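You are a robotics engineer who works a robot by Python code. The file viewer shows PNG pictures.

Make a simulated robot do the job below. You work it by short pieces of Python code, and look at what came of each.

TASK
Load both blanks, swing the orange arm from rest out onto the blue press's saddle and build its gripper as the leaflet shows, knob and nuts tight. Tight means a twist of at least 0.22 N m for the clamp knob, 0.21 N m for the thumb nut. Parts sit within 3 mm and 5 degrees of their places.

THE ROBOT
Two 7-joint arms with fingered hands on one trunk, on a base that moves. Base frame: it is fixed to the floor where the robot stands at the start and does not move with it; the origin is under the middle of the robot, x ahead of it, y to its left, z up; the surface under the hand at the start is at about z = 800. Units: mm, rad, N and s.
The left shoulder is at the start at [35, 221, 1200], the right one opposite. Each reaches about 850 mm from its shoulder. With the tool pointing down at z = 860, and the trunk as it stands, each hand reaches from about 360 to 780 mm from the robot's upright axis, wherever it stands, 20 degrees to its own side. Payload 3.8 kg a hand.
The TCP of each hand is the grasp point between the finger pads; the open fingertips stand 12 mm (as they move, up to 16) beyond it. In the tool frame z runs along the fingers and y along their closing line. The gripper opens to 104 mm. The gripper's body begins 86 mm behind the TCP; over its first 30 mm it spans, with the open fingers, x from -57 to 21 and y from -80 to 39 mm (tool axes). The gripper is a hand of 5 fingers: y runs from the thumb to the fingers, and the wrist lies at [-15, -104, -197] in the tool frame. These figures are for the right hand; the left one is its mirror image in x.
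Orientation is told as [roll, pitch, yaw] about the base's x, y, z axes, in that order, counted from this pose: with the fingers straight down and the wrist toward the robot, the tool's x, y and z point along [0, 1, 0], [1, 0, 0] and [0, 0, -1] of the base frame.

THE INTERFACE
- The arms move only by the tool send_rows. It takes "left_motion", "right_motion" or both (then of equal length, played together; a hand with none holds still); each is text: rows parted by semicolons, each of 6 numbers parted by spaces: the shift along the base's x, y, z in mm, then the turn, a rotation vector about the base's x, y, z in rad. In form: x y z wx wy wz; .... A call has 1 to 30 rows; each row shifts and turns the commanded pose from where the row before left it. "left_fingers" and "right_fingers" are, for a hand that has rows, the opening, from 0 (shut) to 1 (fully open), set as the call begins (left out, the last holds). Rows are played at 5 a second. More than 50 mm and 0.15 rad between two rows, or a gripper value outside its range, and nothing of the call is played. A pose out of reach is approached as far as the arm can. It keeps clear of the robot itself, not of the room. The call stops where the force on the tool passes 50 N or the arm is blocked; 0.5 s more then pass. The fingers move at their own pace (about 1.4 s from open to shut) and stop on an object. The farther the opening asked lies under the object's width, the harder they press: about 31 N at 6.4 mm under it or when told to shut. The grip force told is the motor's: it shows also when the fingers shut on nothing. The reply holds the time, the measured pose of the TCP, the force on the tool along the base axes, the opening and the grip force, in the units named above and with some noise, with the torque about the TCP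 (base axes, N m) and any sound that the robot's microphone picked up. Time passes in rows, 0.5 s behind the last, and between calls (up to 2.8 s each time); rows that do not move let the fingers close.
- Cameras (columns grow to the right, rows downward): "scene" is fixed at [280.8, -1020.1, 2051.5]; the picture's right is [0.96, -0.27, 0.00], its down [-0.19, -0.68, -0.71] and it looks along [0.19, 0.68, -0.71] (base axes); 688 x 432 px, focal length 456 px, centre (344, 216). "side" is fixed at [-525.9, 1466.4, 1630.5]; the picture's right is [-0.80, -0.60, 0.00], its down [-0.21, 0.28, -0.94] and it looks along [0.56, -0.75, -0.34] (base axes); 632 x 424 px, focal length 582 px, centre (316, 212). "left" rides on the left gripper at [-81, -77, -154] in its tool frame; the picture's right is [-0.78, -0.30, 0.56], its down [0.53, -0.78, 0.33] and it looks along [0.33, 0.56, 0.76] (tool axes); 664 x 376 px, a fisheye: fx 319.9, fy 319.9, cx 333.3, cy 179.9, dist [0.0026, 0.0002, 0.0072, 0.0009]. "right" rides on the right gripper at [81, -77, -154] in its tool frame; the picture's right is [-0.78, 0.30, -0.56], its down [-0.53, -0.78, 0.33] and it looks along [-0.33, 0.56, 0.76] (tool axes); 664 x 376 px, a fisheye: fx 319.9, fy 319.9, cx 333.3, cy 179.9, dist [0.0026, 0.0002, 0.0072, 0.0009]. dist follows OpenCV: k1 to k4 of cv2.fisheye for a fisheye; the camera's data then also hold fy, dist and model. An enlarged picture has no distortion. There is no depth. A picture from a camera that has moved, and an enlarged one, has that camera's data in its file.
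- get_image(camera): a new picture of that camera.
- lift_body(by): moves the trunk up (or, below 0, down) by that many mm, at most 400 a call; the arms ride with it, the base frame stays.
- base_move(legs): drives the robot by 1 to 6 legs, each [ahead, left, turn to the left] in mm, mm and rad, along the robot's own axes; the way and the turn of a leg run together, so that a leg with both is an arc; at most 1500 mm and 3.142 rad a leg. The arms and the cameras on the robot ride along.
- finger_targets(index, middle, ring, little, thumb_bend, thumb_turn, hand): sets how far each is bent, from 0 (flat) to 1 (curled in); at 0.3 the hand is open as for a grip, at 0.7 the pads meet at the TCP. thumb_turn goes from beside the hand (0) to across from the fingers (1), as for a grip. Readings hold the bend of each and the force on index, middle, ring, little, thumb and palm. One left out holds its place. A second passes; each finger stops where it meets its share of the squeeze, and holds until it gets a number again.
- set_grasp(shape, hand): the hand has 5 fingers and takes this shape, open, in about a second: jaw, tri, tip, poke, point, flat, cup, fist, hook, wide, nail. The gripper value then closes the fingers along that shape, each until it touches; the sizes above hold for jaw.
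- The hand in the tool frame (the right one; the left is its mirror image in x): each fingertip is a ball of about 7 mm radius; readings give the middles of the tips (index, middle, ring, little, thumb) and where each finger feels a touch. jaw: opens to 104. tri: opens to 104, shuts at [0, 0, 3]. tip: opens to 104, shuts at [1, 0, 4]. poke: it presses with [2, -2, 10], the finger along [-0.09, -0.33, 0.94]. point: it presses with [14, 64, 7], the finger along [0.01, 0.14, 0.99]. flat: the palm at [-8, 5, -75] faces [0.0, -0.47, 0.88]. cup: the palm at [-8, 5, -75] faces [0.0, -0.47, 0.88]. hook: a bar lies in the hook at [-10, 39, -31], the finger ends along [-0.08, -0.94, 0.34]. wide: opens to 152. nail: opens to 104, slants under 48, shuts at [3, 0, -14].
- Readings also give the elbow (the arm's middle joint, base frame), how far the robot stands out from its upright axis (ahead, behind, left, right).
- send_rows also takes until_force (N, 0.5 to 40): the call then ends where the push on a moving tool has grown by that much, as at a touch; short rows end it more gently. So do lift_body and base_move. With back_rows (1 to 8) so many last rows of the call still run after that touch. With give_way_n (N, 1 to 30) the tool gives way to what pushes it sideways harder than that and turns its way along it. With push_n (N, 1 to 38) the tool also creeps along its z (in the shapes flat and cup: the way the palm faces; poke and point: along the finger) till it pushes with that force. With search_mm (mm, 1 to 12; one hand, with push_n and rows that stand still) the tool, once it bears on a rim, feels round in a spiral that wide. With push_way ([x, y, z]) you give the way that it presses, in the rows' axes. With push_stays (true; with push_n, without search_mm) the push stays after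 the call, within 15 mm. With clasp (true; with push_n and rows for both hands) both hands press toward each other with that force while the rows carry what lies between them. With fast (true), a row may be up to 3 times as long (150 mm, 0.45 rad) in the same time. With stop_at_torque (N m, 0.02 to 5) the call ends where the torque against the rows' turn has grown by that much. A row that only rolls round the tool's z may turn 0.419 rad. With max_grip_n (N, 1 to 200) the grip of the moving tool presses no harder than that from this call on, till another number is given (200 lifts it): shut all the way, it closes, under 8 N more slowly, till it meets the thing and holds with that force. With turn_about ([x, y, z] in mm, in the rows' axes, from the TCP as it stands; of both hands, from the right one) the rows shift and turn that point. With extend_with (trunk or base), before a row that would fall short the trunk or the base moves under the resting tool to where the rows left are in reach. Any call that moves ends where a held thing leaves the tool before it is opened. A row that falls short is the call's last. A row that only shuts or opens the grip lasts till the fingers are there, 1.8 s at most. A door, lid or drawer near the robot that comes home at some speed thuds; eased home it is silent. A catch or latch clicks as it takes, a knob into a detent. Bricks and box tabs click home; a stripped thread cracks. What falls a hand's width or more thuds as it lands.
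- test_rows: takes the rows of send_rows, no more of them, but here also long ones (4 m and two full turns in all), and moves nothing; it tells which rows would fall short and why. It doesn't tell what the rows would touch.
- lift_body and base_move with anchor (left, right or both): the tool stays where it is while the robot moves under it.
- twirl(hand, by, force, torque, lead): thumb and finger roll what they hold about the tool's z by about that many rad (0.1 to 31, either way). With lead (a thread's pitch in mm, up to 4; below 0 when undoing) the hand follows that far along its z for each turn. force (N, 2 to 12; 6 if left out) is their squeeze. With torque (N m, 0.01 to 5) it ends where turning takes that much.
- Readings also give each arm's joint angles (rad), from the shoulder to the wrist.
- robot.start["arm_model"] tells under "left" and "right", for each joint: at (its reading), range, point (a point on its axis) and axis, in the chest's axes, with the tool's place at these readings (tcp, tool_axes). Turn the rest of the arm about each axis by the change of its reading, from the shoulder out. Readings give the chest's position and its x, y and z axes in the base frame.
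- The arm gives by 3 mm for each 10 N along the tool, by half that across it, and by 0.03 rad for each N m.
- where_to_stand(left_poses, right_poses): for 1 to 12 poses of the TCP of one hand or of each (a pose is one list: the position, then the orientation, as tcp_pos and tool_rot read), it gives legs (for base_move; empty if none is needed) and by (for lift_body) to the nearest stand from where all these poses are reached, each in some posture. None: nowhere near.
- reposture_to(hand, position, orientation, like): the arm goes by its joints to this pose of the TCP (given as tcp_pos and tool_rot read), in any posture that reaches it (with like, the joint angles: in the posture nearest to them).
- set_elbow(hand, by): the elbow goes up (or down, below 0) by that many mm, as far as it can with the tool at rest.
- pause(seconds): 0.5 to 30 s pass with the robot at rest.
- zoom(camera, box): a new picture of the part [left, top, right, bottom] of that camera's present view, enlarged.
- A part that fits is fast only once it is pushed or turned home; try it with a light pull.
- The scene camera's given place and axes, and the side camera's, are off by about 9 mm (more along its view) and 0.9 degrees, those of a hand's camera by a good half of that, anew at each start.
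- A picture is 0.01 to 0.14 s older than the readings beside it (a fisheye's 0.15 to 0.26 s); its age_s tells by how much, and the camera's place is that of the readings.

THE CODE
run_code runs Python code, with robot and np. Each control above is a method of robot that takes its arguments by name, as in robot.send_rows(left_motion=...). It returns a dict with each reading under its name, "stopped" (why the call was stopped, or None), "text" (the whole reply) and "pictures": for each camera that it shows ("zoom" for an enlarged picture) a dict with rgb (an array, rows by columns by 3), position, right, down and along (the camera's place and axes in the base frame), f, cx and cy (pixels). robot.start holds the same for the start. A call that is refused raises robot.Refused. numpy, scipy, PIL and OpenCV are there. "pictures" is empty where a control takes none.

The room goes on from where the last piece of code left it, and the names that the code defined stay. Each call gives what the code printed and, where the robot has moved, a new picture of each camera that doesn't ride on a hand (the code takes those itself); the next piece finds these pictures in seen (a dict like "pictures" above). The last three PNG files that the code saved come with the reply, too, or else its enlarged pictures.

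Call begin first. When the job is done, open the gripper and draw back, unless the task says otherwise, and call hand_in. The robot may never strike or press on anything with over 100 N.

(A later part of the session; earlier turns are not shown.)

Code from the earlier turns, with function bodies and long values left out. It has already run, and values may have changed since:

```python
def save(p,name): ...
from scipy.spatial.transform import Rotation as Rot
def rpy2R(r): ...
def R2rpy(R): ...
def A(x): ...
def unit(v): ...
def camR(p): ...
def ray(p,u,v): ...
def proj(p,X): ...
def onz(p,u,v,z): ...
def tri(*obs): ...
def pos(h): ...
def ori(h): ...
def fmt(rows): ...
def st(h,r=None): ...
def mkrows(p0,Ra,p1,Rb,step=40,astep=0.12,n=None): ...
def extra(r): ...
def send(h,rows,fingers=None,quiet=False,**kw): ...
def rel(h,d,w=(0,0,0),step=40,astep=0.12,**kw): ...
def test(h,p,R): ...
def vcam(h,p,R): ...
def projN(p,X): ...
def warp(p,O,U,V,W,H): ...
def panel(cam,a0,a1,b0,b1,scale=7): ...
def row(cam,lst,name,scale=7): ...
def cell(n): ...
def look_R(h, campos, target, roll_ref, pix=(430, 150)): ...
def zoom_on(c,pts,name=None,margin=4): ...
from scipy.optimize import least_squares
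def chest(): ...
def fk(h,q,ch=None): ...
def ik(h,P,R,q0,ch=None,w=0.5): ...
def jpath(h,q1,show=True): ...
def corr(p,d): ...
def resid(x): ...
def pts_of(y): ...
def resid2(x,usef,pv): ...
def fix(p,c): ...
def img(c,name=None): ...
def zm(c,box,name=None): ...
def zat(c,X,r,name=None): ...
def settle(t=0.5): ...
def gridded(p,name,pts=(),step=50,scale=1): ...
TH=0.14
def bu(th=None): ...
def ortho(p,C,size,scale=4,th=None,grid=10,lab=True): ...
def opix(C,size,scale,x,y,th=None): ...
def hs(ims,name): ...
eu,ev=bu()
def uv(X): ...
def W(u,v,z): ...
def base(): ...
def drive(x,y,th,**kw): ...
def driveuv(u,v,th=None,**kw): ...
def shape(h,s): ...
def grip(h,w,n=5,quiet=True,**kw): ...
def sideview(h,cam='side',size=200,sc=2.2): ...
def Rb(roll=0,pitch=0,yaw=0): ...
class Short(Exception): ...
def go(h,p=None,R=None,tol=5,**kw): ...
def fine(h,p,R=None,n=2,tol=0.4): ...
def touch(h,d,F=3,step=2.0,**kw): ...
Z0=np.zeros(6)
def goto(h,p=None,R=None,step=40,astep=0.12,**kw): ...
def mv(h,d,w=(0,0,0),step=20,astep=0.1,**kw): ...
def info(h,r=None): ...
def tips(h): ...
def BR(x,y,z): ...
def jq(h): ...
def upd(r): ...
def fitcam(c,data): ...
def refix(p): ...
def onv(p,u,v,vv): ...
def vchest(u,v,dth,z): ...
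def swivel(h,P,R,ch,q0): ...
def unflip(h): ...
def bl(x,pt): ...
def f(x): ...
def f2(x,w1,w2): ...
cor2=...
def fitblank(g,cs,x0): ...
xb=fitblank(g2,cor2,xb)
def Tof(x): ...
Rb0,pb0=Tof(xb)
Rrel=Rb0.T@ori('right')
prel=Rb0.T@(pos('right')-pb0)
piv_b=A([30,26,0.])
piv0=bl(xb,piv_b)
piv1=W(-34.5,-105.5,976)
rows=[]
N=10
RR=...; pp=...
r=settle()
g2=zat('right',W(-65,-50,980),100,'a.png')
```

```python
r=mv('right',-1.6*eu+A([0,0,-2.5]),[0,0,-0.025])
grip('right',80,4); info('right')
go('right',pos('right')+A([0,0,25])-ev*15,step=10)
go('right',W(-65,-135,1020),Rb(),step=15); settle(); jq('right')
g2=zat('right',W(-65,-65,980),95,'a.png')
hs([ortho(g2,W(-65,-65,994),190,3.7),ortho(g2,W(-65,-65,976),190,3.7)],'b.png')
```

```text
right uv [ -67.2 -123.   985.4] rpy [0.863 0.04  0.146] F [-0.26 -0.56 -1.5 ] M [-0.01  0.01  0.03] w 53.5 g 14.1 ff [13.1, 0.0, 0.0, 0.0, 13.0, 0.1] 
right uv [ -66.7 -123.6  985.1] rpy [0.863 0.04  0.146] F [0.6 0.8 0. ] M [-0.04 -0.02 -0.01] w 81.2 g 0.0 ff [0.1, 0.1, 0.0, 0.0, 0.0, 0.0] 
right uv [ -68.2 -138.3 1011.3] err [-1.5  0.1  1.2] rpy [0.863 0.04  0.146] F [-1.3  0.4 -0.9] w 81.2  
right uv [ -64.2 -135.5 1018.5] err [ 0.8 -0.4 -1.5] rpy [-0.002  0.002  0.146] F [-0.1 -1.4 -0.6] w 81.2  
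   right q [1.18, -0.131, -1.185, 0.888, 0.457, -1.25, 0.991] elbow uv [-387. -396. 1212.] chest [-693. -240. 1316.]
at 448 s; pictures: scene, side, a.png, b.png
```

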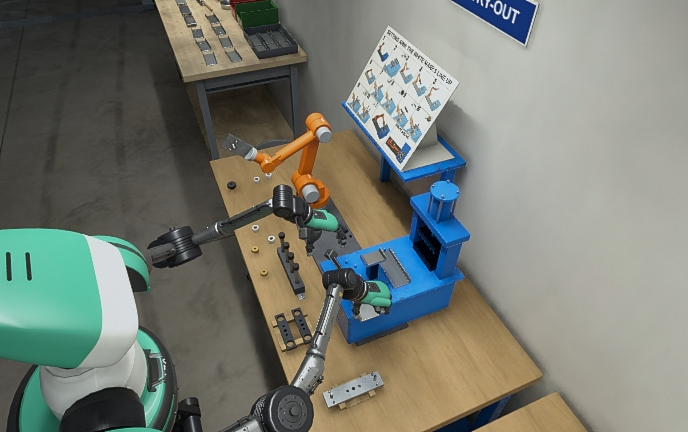

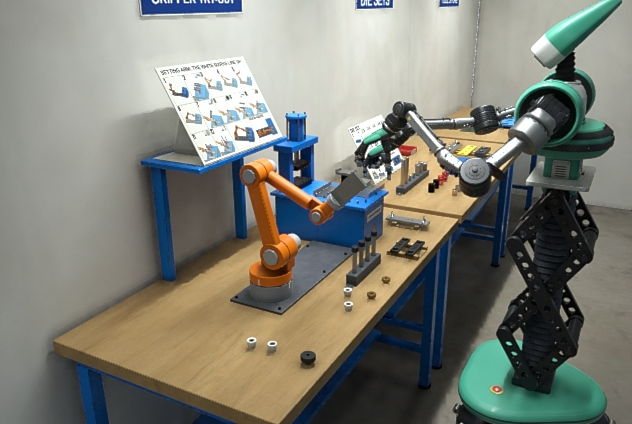

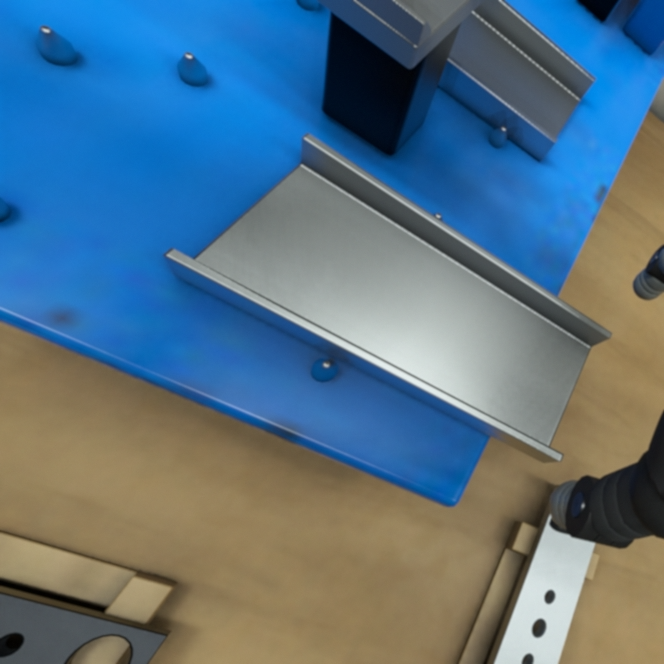

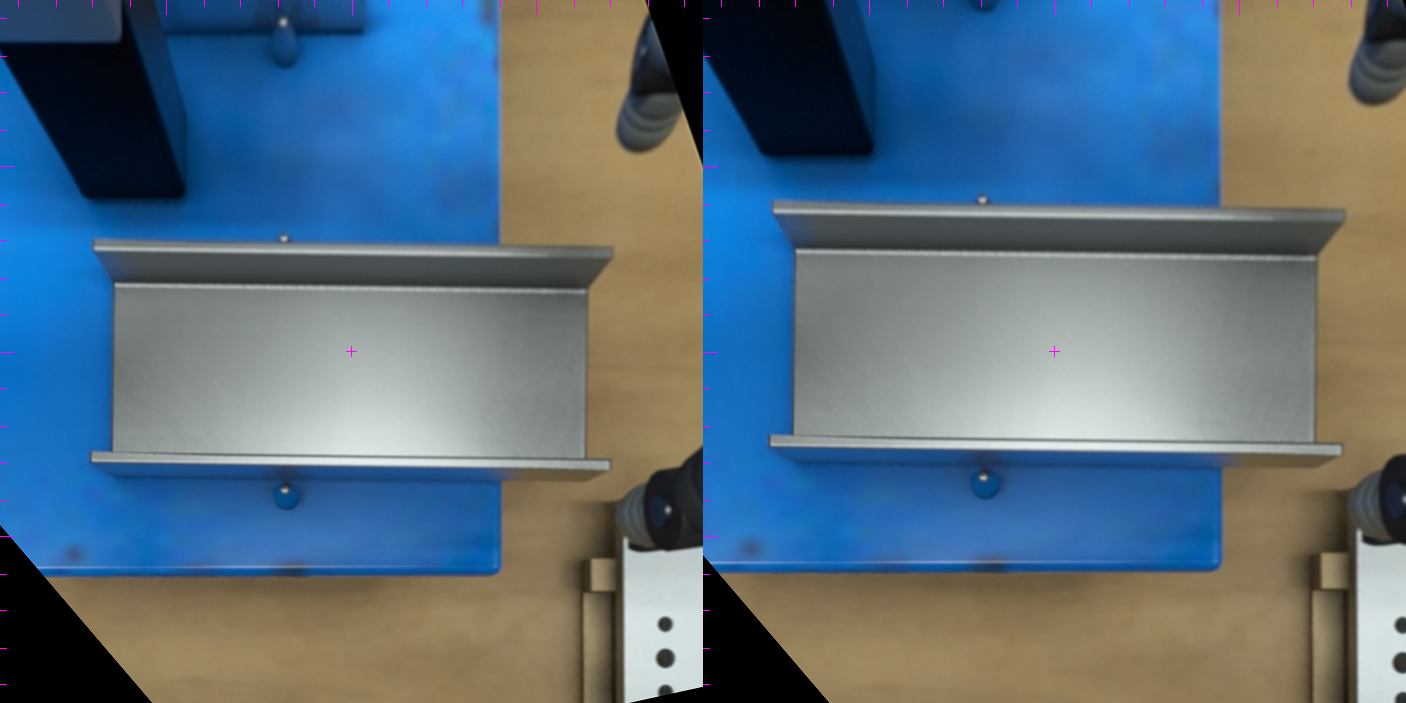

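```python
go('left',W(-200,230,1130),Rb(0,0,-0.3),step=35); jq('left')
Rq=Rb(0,0,-0.016)
go('right',W(-66,-128.5,992),Rq,step=8); fine('right',W(-66,-128.5,991.5),Rq)
r=grip('right',0,6,max_grip_n=12); info('right',r); tips('right')
r=mv('right',1.3*eu+ev*10,[0,0,0.016])
r=touch('right',ev*24,5,step=3); r=settle(); info('right',r); jq('right')
g2=zat('right',W(-65,20,980),70,'a.png')
hs([ortho(g2,W(-65,20,994),140,5),ortho(g2,W(-65,20,976),140,5)],'b.png')
```

```text
left uv [-203.6  231.3 1128.6] err [-3.8  0.8 -1.4] rpy [-0.003  0.001 -0.163] F [-0.8  0.2 -0.7] w 80.1  
   left q [0.26, 1.018, 0.257, 1.658, 1.227, -1.47, -0.321] elbow uv [-590.  234. 1183.] chest [-693. -240. 1316.]
right uv [ -66.  -128.   992.5] err [-0.1  0.5  0.5] rpy [-0.002  0.     0.118] F [-0.1  0.2  0.1] w 81.2  
right fine uv [ -66.6 -128.3  990.8] err [-0.6  0.2 -0.7] [ 0.007 -0.004 -0.003]
right uv [ -65.6 -128.7  992. ] rpy [ 0.003 -0.005  0.12 ] F [ 0.21 -0.05 -0.14] M [ 0.01  0.01 -0.03] w 54.2 g 12.2 ff [11.8, 0.0, 0.0, 0.0, 11.2, 0.0] 
  tips [[-0.2, 33.0, 4.0], [-8.7, -2.1, -58.8], [-25.2, -5.7, -65.3], [-36.1, -5.4, -70.0], [0.0, -36.0, 3.2]] touch [[0.2, 28.9, 4.4], None, None, None, [0.4, -30.4, 2.5]]
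right uv [ -64.6 -118.4  990.7] rpy [ 0.003 -0.002  0.138] F [ 0.16 -0.1   0.01] M [-0.02  0.    0.03] w 54.2 g 12.0 ff [11.6, 0.1, 0.0, 0.0, 11.7, 0.0] 
right touch uv [-65.1 -94.  991.6] F [-0.2 -1.   0.3] M [-0.02  0.01  0.02] ff [11.5, 0.0, 0.0, 0.0, 11.8, 0.0] None 
right uv [-65.1 -94.2 991.5] rpy [ 0.004 -0.002  0.138] F [ 0.01 -0.26  0.09] M [0.   0.   0.07] w 53.8 g 12.5 ff [11.4, 0.1, 0.1, 0.0, 11.8, 0.1] 
   right q [1.297, -0.314, -1.484, 0.565, 0.709, -1.063, 1.079] elbow uv [-392. -343. 1244.] chest [-694. -240. 1316.]
at 459 s; pictures: scene, side, a.png, b.png
```

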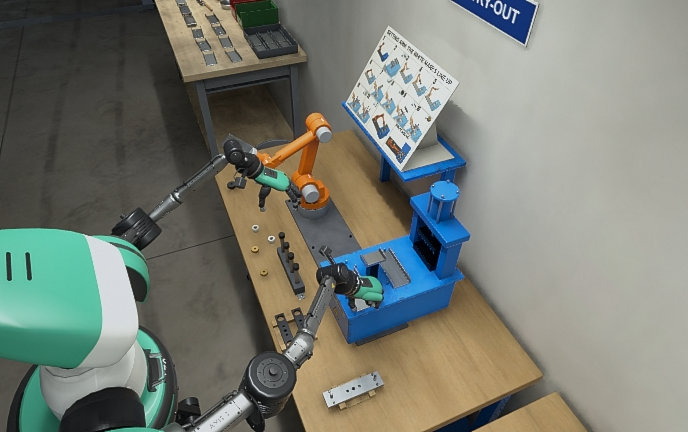

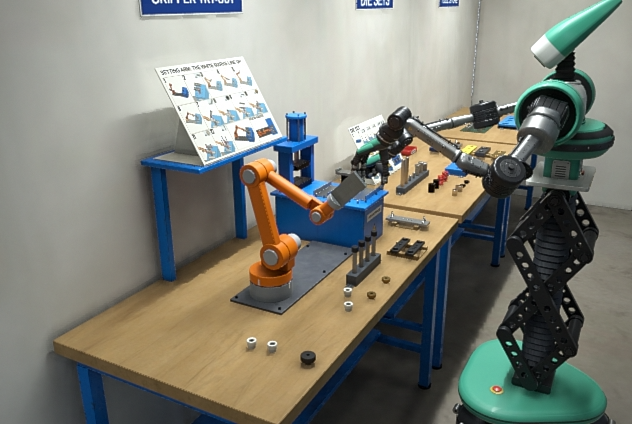

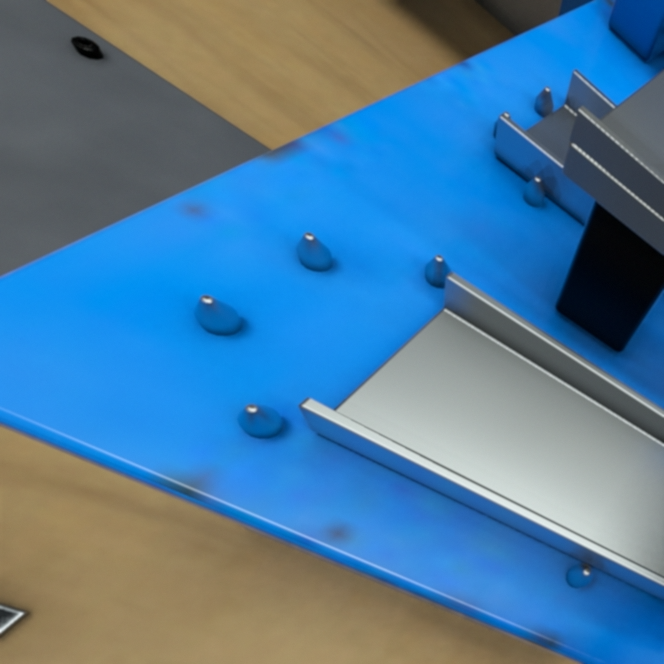

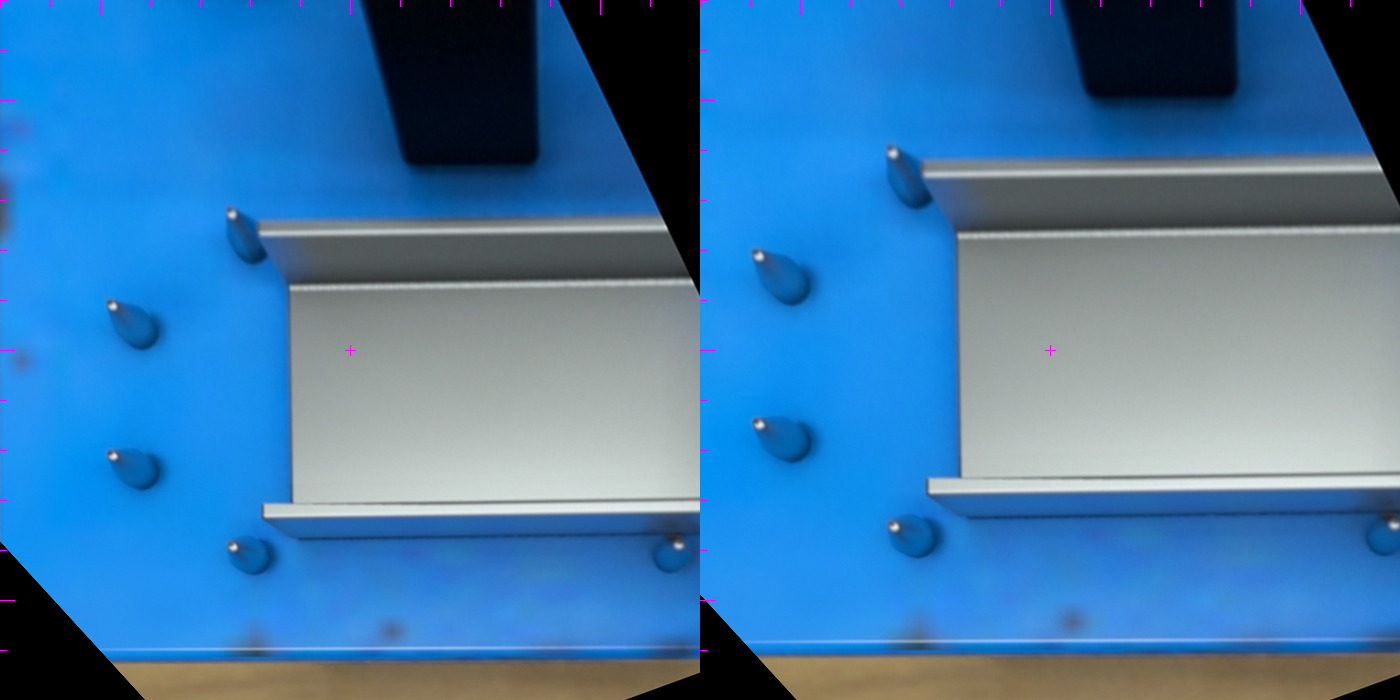

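```python
t=robot.test_rows(right_motion=fmt([np.r_[ev*9,0,0,-0.003]]*4))['text']; print(t)
if t.startswith('every'):
    r=send('right',[np.r_[ev*3,0,0,-0.006]]*2+[Z0],quiet=True)
    r=touch('right',ev*22,4,step=2)
    if not r['stopped']: r=touch('right',ev*10,3,step=0.8)
    r=settle(); info('right',r); jq('right')
g2=zat('right',W(-65,30,980),70,'a.png')
hs([ortho(g2,W(-65,30,976),140,5)],'b.png')
```

```text
right hand would fall short: row 2, 3, 4 (row 2: joint 2 at its end (1 is at the shoulder); short by 4.0 mm and 0.0 rad; the last pose is in reach with the trunk moved by -100.0 mm; with extend_with the robot looks for a place from which the rows are in reach)
right fingertips at the last pose, as now bent (base frame): [[581.0, -277.0, 987.0], [548.0, -291.0, 1050.0], [548.0, -307.0, 1057.0], [548.0, -319.0, 1061.0], [513.0, -286.0, 988.0]]
at 459 s; pictures: scene, side, a.png, b.png
```

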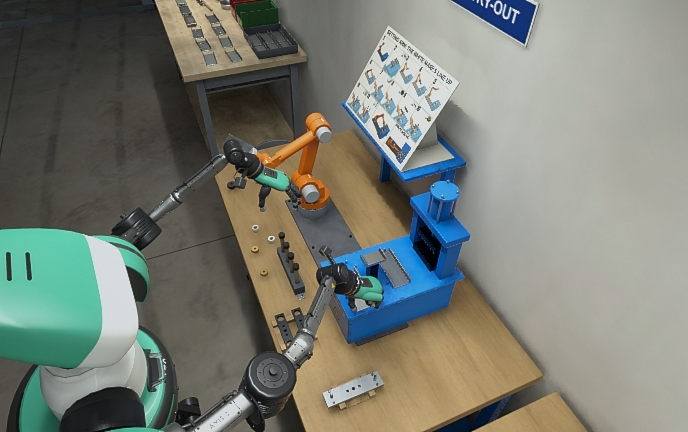

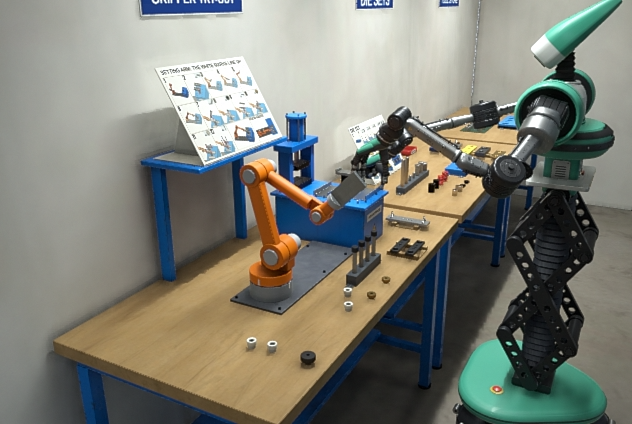

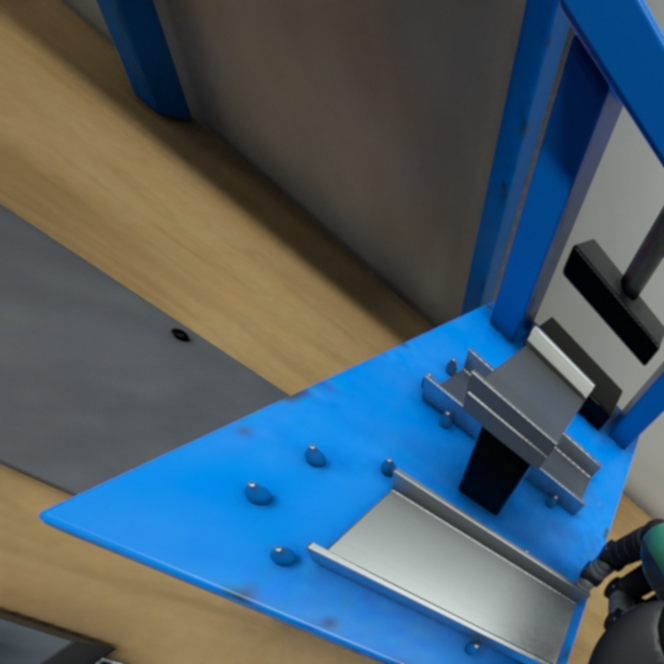

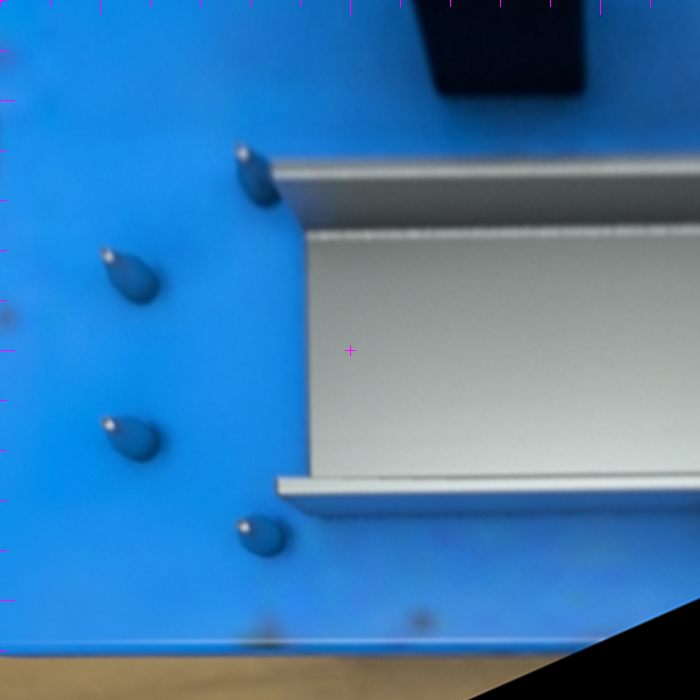

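```python
grip('right',80,4); go('right',W(-65,-110,1025),Rb(),step=10); go('right',W(-90,-290,1050),Rb(),step=30)
go('left',W(-230,40,1130),Rb(0,0,-0.3),step=30); jq('left')
driveuv(-650,-60,TH); info('left'); jq('left'); info('right')
go('right',W(-65,-110,1020),Rb(),step=15); settle(); jq('right')
g2=zat('right',W(-65,-35,980),85,'a.png')
hs([ortho(g2,W(-65,-30,994),170,4.1),ortho(g2,W(-65,-30,976),170,4.1)],'b.png')
```

```text
right uv [ -63.5 -111.7 1024.4] err [ 1.7 -1.5 -0.6] rpy [-0.003 -0.003  0.136] F [ 0.1 -0.5 -0.8] w 82.0  
right uv [ -91.5 -288.  1050.7] err [-1.7  1.8  0.7] rpy [0.002 0.003 0.144] F [-0.1 -0.6 -0.6] w 82.0  
left uv [-230.5   39.7 1129.2] err [-0.5 -0.4 -0.8] rpy [ 0.     0.001 -0.161] F [ 0.  -0.6  0.3] w 80.1  
   left q [0.305, 0.925, -0.009, 2.162, 1.012, -1.531, 0.223] elbow uv [-576.  213. 1156.] chest [-693. -241. 1316.]
base [ -36.2   -366.3      0.141] uv [-656.039  -60.345    0.   ]  None
left uv [-216.8  216.  1130.7] rpy [ 0.002  0.002 -0.159] F [-0.3 -1.5  0.7] M [ 0.03 -0.03  0.01] w 80.1 g 0.1 ff [0.0, 0.0, 0.1, 0.0, 0.0, 0.0] 
   left q [0.304, 0.925, -0.007, 2.162, 1.014, -1.531, 0.223] elbow uv [-563.  393. 1156.] chest [-680.  -67. 1315.]
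right uv [ -75.2 -112.1 1051.5] rpy [0.003 0.001 0.144] F [ 0.4 -0.8 -0.2] M [ 0.01 -0.01 -0.01] w 82.0 g 0.0 ff [0.0, 0.0, 0.0, 0.1, 0.1, 0.1] 
right uv [ -66.4 -106.8 1018.8] err [-1.9  3.  -1.2] rpy [0.002 0.003 0.146] F [0.2 0.2 0.3] w 82.0  
   right q [1.285, 0.44, -1.44, 1.442, 0.735, -1.201, 1.103] elbow uv [-375. -381. 1235.] chest [-678.  -62. 1316.]
at 470 s; pictures: scene, side, a.png, b.png
```

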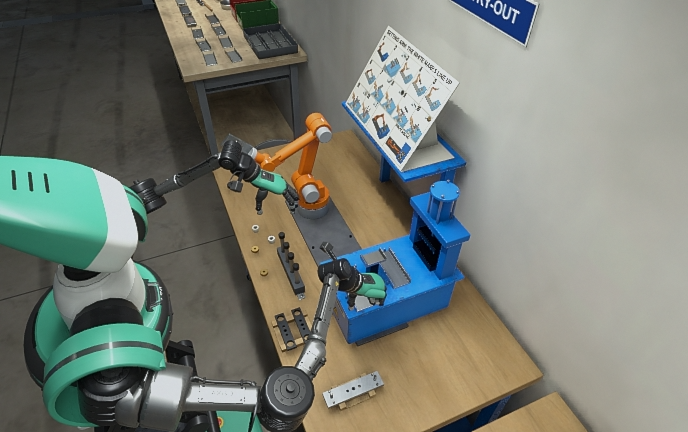

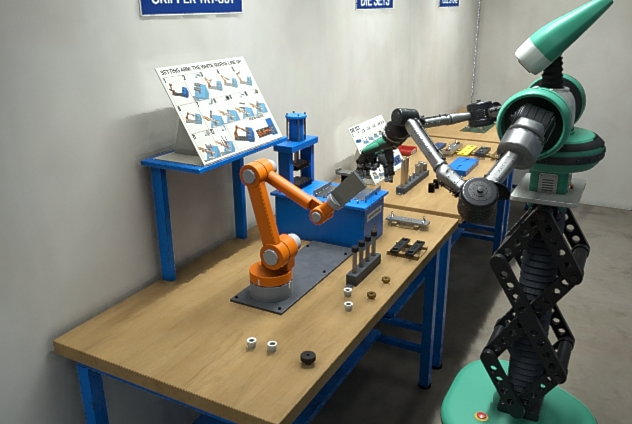

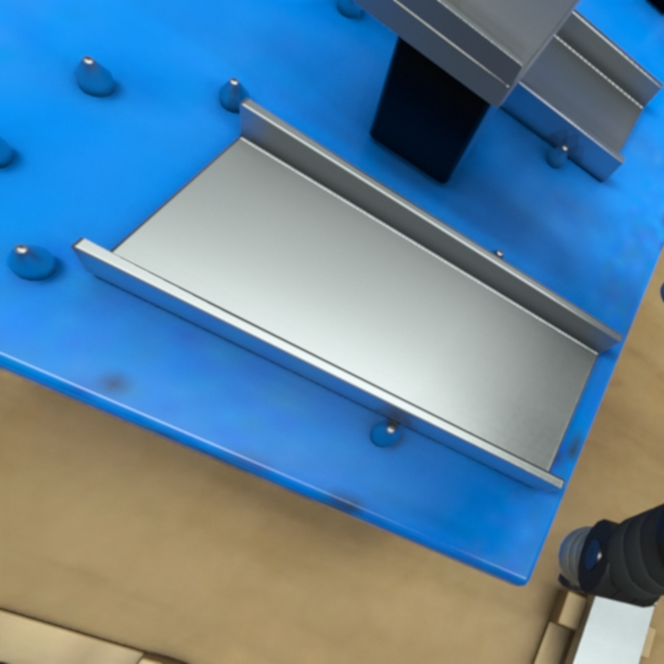

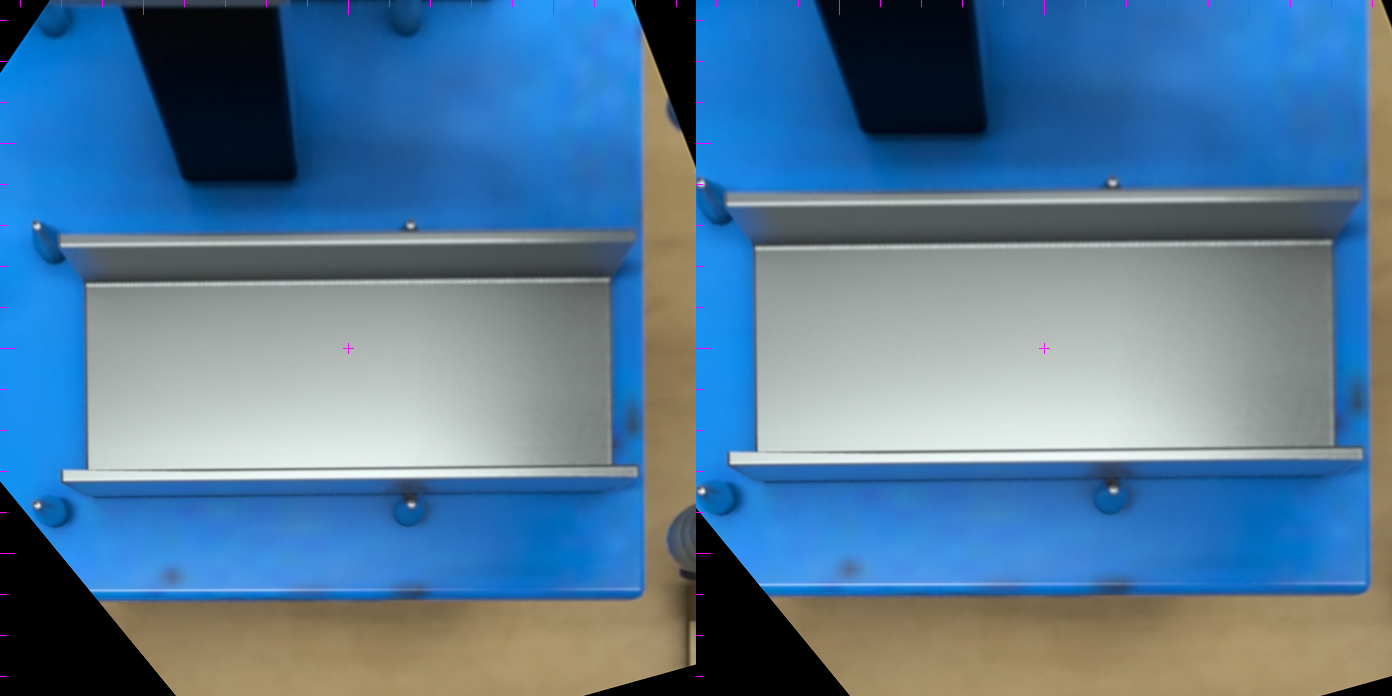

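```python
Rq=Rb(0,0,0.009)
go('right',W(-65,-93.5,994),Rq,step=8); fine('right',W(-65,-93.5,992),Rq)
r=grip('right',0,6,max_grip_n=12); info('right',r); tips('right')
r=mv('right',0.8*eu+ev*3,[0,0,-0.012])
r=touch('right',ev*22,4,step=2)
if not r['stopped']: r=touch('right',ev*12,3,step=0.8)
r=settle(); info('right',r)
g2=zat('right',W(-65,15,980),70,'a.png')
hs([ortho(g2,W(-65,15,976),150,5)],'b.png')
```

```text
right uv [-64.7 -93.6 993.8] err [ 0.3 -0.  -0.2] rpy [-0.001 -0.006  0.146] F [-0.2 -0.1  0.9] w 82.0  
right fine uv [-64.3 -93.9 991.7] err [ 0.7 -0.3 -0.3] [ 0.001  0.001 -0.002]
right uv [-64.4 -93.7 991.5] rpy [0.002 0.002 0.149] F [ 0.05 -0.01  0.07] M [0.02 0.01 0.02] w 54.0 g 11.9 ff [11.1, 0.0, 0.0, 0.1, 11.6, 0.1] 
  tips [[-0.1, 31.6, 3.5], [-9.5, -3.1, -57.9], [-25.2, -6.5, -65.1], [-35.8, -7.1, -70.4], [0.2, -38.2, 3.3]] touch [[0.0, 26.9, 3.9], None, None, None, [0.0, -32.4, 3.6]]
right uv [-63.4 -92.2 992.6] rpy [-0.007  0.006  0.14 ] F [-0.13 -0.42  0.08] M [ 0.   -0.02  0.01] w 54.0 g 11.9 ff [11.2, 0.0, 0.1, 0.1, 11.3, 0.1] 
right touch uv [-63.6 -69.2 992.5] F [ 0.5 -0.6  0.8] M [ 0.   -0.07 -0.06] ff [11.4, 0.1, 0.1, 0.0, 11.4, 0.1] None 
right touch uv [-63.6 -62.5 993.3] F [ 0.9 -2.   0. ] M [ 0.03 -0.05 -0.02] ff [11.5, 0.0, 0.1, 0.0, 11.6, 0.1] stopped in row 12 (right hand): the force on the tool changed by as much as was asked; the commanded pose now lies on the row's line, as far along as the tool got stopped in row 12 (right hand): the force on the tool changed by as much as was asked; the commanded pose now lies on the row's line, as far along as the tool got
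right uv [-63.6 -62.4 993.3] rpy [-0.007  0.003  0.138] F [ 0.94 -1.87 -0.02] M [-0.01 -0.04  0.01] w 53.2 g 11.8 ff [11.7, 0.0, 0.0, 0.0, 11.3, 0.1]
at 483 s; pictures: scene, side, a.png, b.png
```

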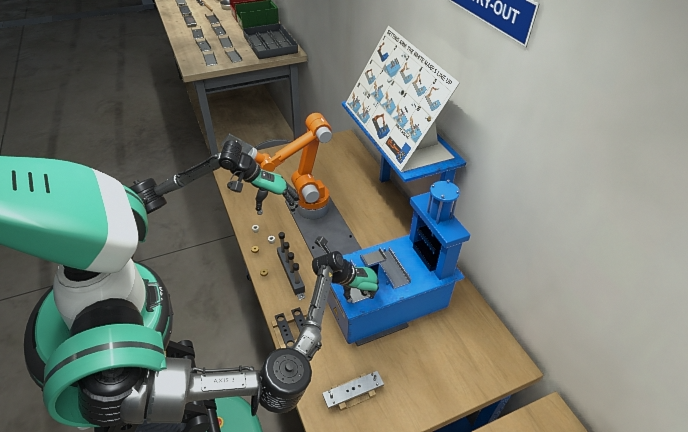

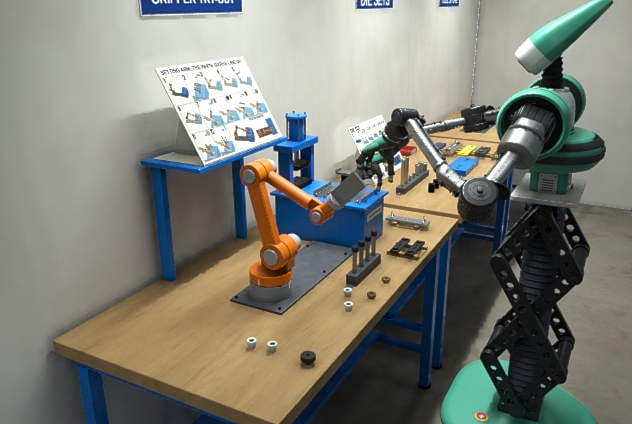

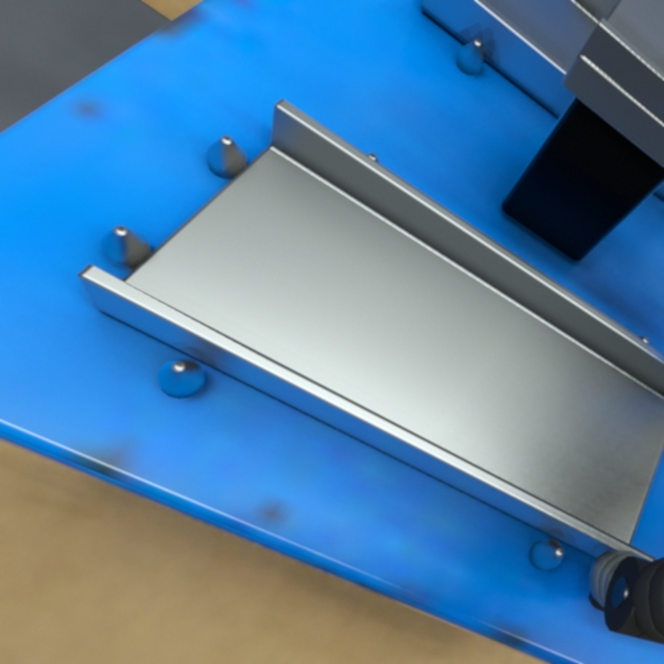

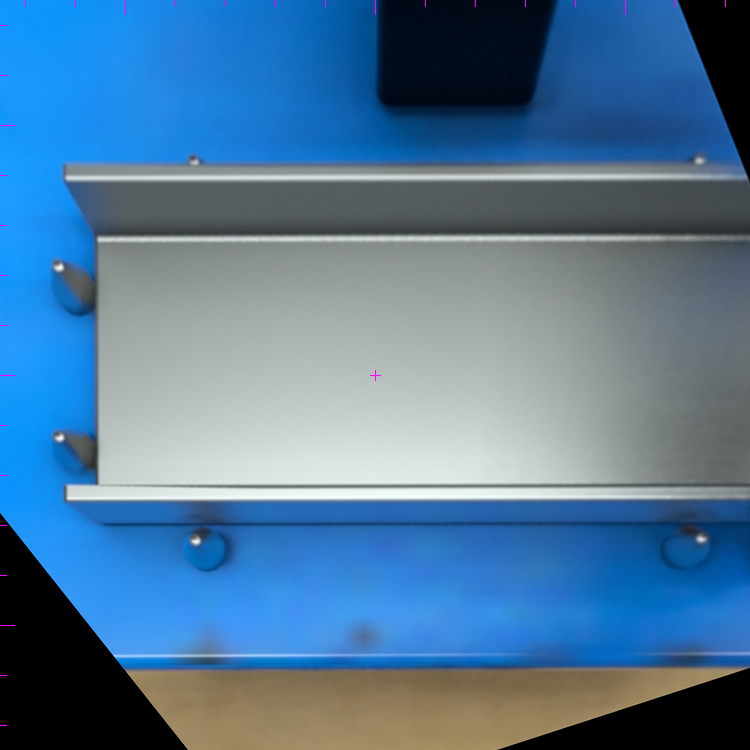

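```python
grip('right',78,4); go('right',W(-64,-80,1025),Rb(),step=10); go('right',W(-90,-130,1130),Rb(),step=30); settle()
g2=zat('right',W(0,0,980),120,'a.png')
go('right',W(-160,-280,1130),Rb(),step=35)
P,R=look_R('left',W(-300,130,1230),W(-130,500,1060),Rb(0,-0.3,0.7),(470,170)); print(uv(P),R2rpy(R),test('left',P,R).split('\n')[0])
P,R=look_R('right',W(-230,60,1180),W(-130,500,1060),Rb(0,-0.5,1.4),(200,170)); print(uv(P),R2rpy(R),test('right',P,R).split('\n')[0])
```

```text
right uv [ -65.3  -80.  1024.5] err [-1.3 -0.2 -0.5] rpy [ 0.    -0.003  0.141] F [-0.5  0.4 -0.6] w 79.3  
right uv [ -90.  -129.7 1131.4] err [-0.   0.3  1.4] rpy [ 0.    -0.001  0.139] F [ 0.7 -0.1  0. ] w 79.3  
right uv [-160.  -280.7 1129.3] err [ 0.1 -0.7 -0.7] rpy [ 0.    -0.001  0.141] F [-0.4 -0.5  0.6] w 79.3  
[-305.464  316.415 1192.245] [ 0.34  -0.722  0.985] left hand would fall short: row 5, 6, 7, 8, 9, 10 (row 5: joint 4 at its end (1 is at the shoulder); short by 13.0 mm and 0.14 rad; the last pose is in reach with the trunk moved by 50.0 mm; with extend_with the robot looks for a place from which the rows are in reach)
[-109.412  202.74  1144.085] [-0.039 -0.885  1.493] every row is in reach
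at 490 s; pictures: scene, side, a.png
```

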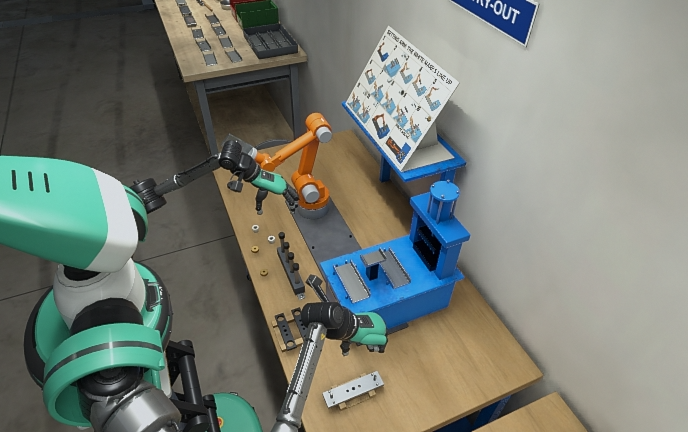

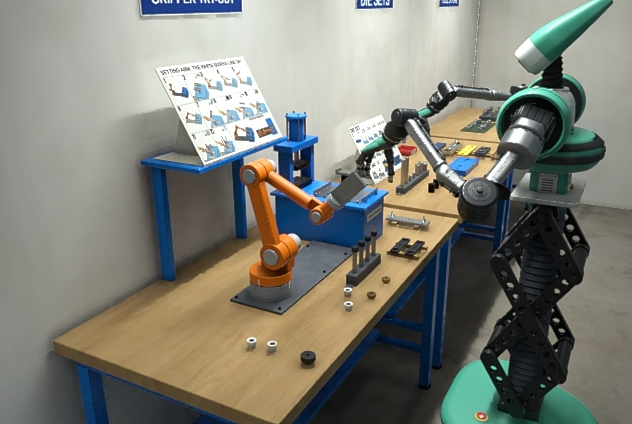

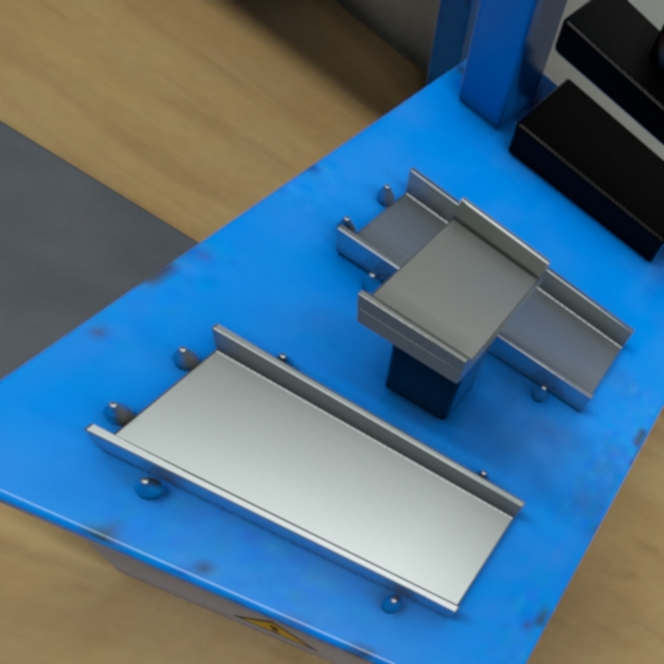

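```python
driveuv(-920,-60,TH)
go('left',BR(470,330,1130),rpy2R([0,0,base()[2]+0.2]),step=35); jq('left')
driveuv(-920,430,TH); info('left'); info('right')
zm('scene',[205,100,345,230],'a.png'); zm('side',[225,150,385,310],'b.png')
for cp,tg,rp,pix in (((-330,120,1200),(-140,500,1080),(0,-0.5,1.2),(220,160)),((-330,430,1480),(-140,500,1100),(0,0,0.3),(220,140))):
    P,R=look_R('right',W(*cp),W(*tg),Rb(*rp),pix); print(uv(P),R2rpy(R),test('right',P,R).split('\n')[0])
```

```text
base [-293.9   -406.6      0.139] uv [-916.842  -64.29     0.   ]  None
left uv [-447.8  265.1 1131.2] err [-1.2 -0.3  1.2] rpy [-0.002  0.002  0.339] F [-0.1 -0.1 -0.1] w 80.1  
   left q [0.407, 0.904, -0.099, 2.093, 0.723, -1.648, 0.614] elbow uv [-802.  385. 1157.] chest [-941.  -65. 1315.]
base [-366.2     78.6      0.139] uv [-920.728  426.252    0.   ]  None
left uv [-451.   756.2 1130.2] rpy [0.001 0.001 0.334] F [-0.9  0.4 -0.8] M [-0.02  0.    0.01] w 80.1 g 0.0 ff [0.1, 0.0, 0.0, 0.0, 0.1, 0.0] 
right uv [-427.3  209.9 1130.9] rpy [0.    0.    0.136] F [ 0.3  0.2 -0.9] M [0.   0.01 0.01] w 79.3 g 0.1 ff [0.0, 0.0, 0.0, 0.0, 0.0, 0.0] 
[-184.231  232.681 1152.456] [-0.053 -0.808  1.303] right hand would fall short: row 9, 10 (row 9: the arm is stretched; short by 5.0 mm and 0.017 rad; the last pose is in reach with the trunk moved by -250.0 mm; with extend_with the robot looks for a place from which the rows are in reach)
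[-239.509  372.782 1322.699] [-0.003  0.048  0.44 ] right hand would fall short: row 10 (row 10: the arm is stretched; short by 6.0 mm and 0.0 rad; the last pose is in reach with the trunk moved by 50.0 mm; with extend_with the robot looks for a place from which the rows are in reach)
at 498 s; pictures: scene, side, a.png, b.png
```

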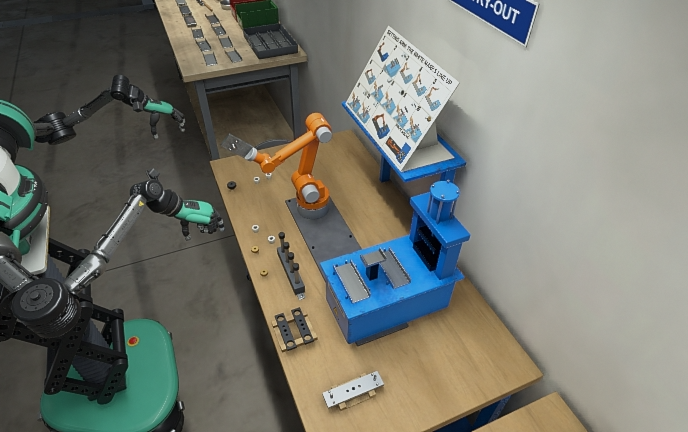

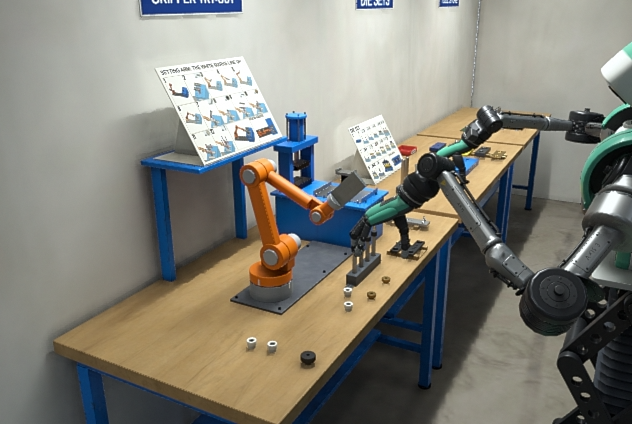

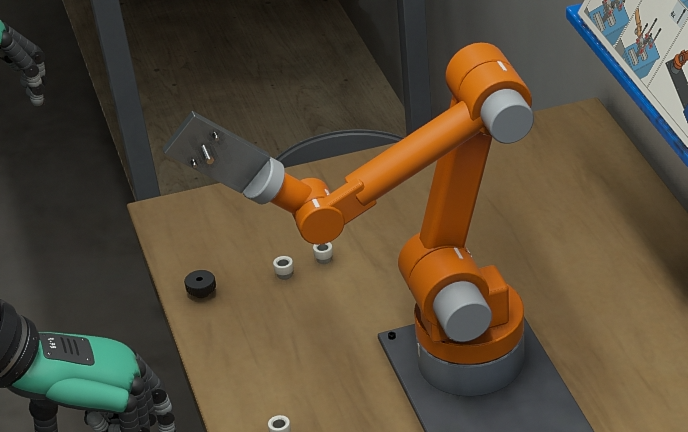

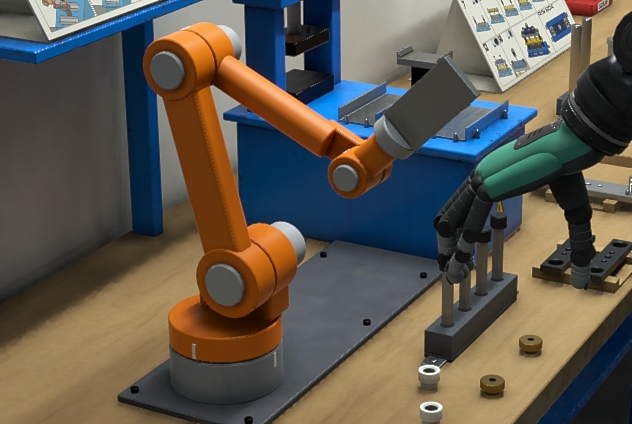

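```python
driveuv(-810,430,TH); info('left'); info('right')
P,R=look_R('right',W(-330,120,1200),W(-140,500,1080),Rb(0,-0.5,1.2),(220,160)); go('right',P,R); settle(); jq('right')
o1=zat('right',W(-130,500,1060),230); o1w=zat('right',W(-230,500,1150),110); o1e=zat('right',W(20,480,1180),70); o1s=zat('right',W(-20,480,910),110)
save(o1,'a.png'); save(o1w,'b.png'); hs([o1e['rgb'],o1s['rgb']],'c.png')
```

```text
base [-260.1    102.3      0.138] uv [-812.359  434.914    0.   ]  None
left uv [-340.2  760.3 1129.4] rpy [0.001 0.004 0.337] F [-0.1 -1.9  0.2] M [0.   0.01 0.03] w 80.1 g 0.2 ff [0.0, 0.0, 0.0, 0.1, 0.0, 0.0] 
right uv [-315.2  214.9 1128.5] rpy [0.    0.002 0.136] F [-0.3 -0.7 -0.7] M [ 0.02  0.02 -0.01] w 79.3 g 0.0 ff [0.0, 0.1, 0.0, 0.1, 0.0, 0.0] 
right uv [-185.5  232.  1153.8] err [-1.2 -0.9  1.3] rpy [-0.059 -0.811  1.307] F [ 0.4 -0.2 -0.1] w 79.3  
   right q [0.99, 0.757, -0.773, 1.045, 2.423, -1.04, -1.457] elbow uv [-595.   28. 1206.] chest [-836.  432. 1315.]
at 504 s; pictures: scene, side, a.png, b.png, c.png
```

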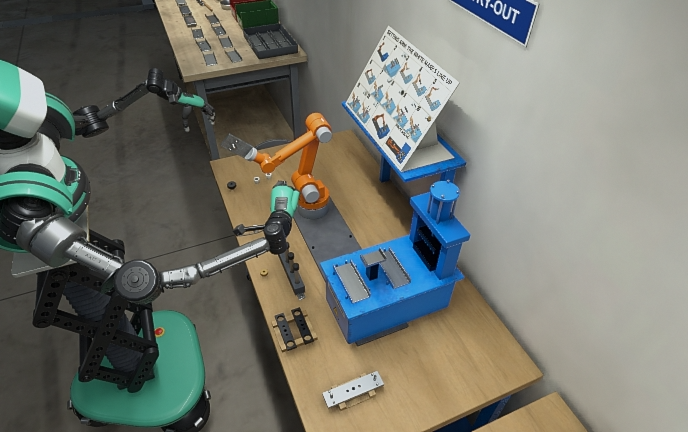

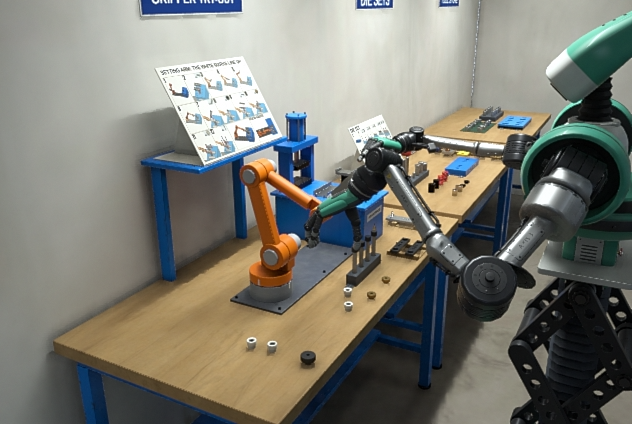

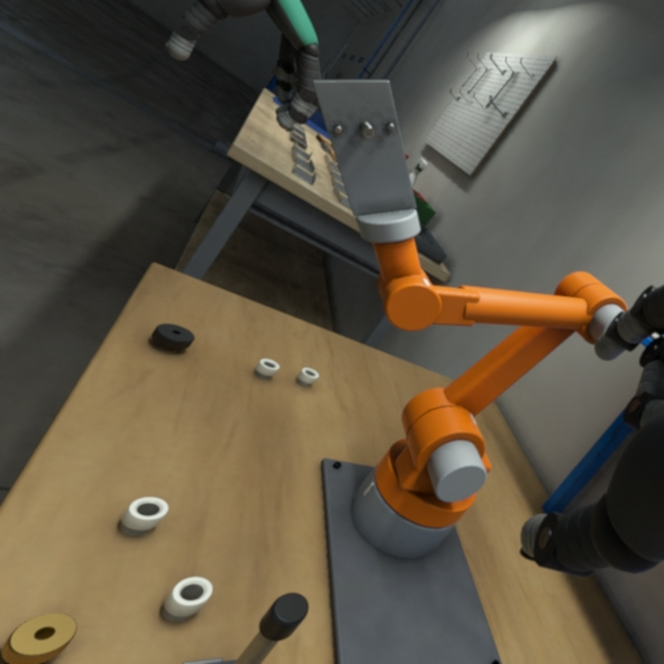

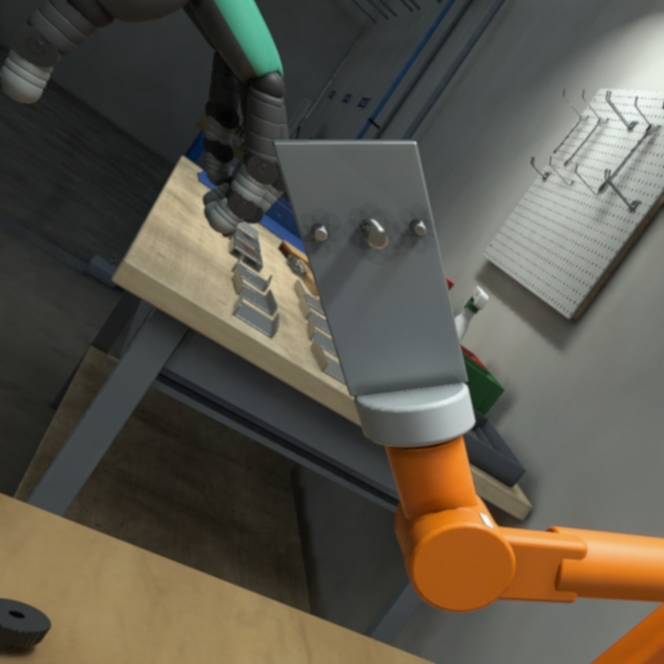

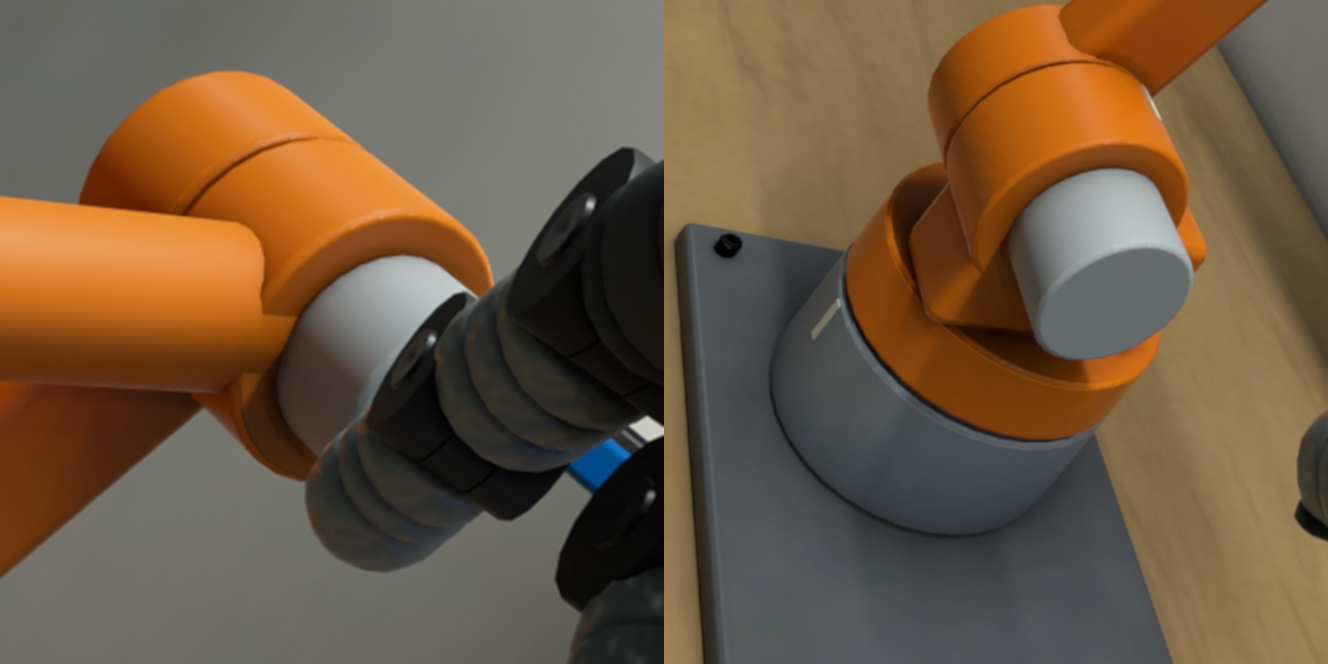

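```python
go('right',W(-260,250,1280),Rb(0,-0.3,0.7),step=35)
P,R=look_R('right',W(-200,440,1500),W(-120,500,1100),Rb(0,0.2,0.3),(230,140)); print(uv(P)); go('right',P,R); settle(); jq('right')
o2=zat('right',W(-130,500,1120),220); o2w=zat('right',W(-220,500,1140),100); o2e=zat('right',W(20,490,1180),70)
save(o2,'a.png'); hs([o2w['rgb'],o2e['rgb']],'b.png')
P,R=look_R('left',W(-260,880,1300),W(-130,520,1080),Rb(0,-0.4,-1.2),(440,160)); print(uv(P),test('left',P,R).split('\n')[0])
go('left',P,R); settle(); jq('left')
o3=zat('left',W(-130,520,1050),240); o3w=zat('left',W(-220,510,1140),100); o3s=zat('left',W(-10,530,900),110); o3e=zat('left',W(20,530,1180),70)
hs([o3['rgb'],o3w['rgb']],'c.png')
```

```text
right uv [-259.6  248.9 1279.3] err [ 0.5 -1.1 -0.7] rpy [ 0.    -0.294  0.834] F [ 0.5  0.1 -0.1] w 79.3  
[-155.453  383.646 1323.802]
right uv [-173.9  361.9 1315.5] err [-15.2 -24.1  -8.3] rpy [0.086 0.207 0.542] F [-1.3  0.4  0.2] w 79.3 right hand out of reach, approached as far as the arm can: row 1 (row 1: the arm is stretched; short by 15.0 mm and 0.052 rad) 
Traceback (most recent call last):
  File "code96", line 3, in <module>
    P,R=look_R('right',W(-200,440,1500),W(-120,500,1100),Rb(0,0.2,0.3),(230,140)); print(uv(P)); go('right',P,R); settle(); jq('right')
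                                                                                                 ~~^^^^^^^^^^^^^
  File "code43", line 11, in go
    if (r['stopped'] and 'until_force' not in kw) or (not r['stopped'] and (e>=tol or a>=0.04)): raise Short('not reached')
                                                                                                 ^^^^^^^^^^^^^^^^^^^^^^^^^^
Short: not reached
at 508 s; pictures: scene, side
```

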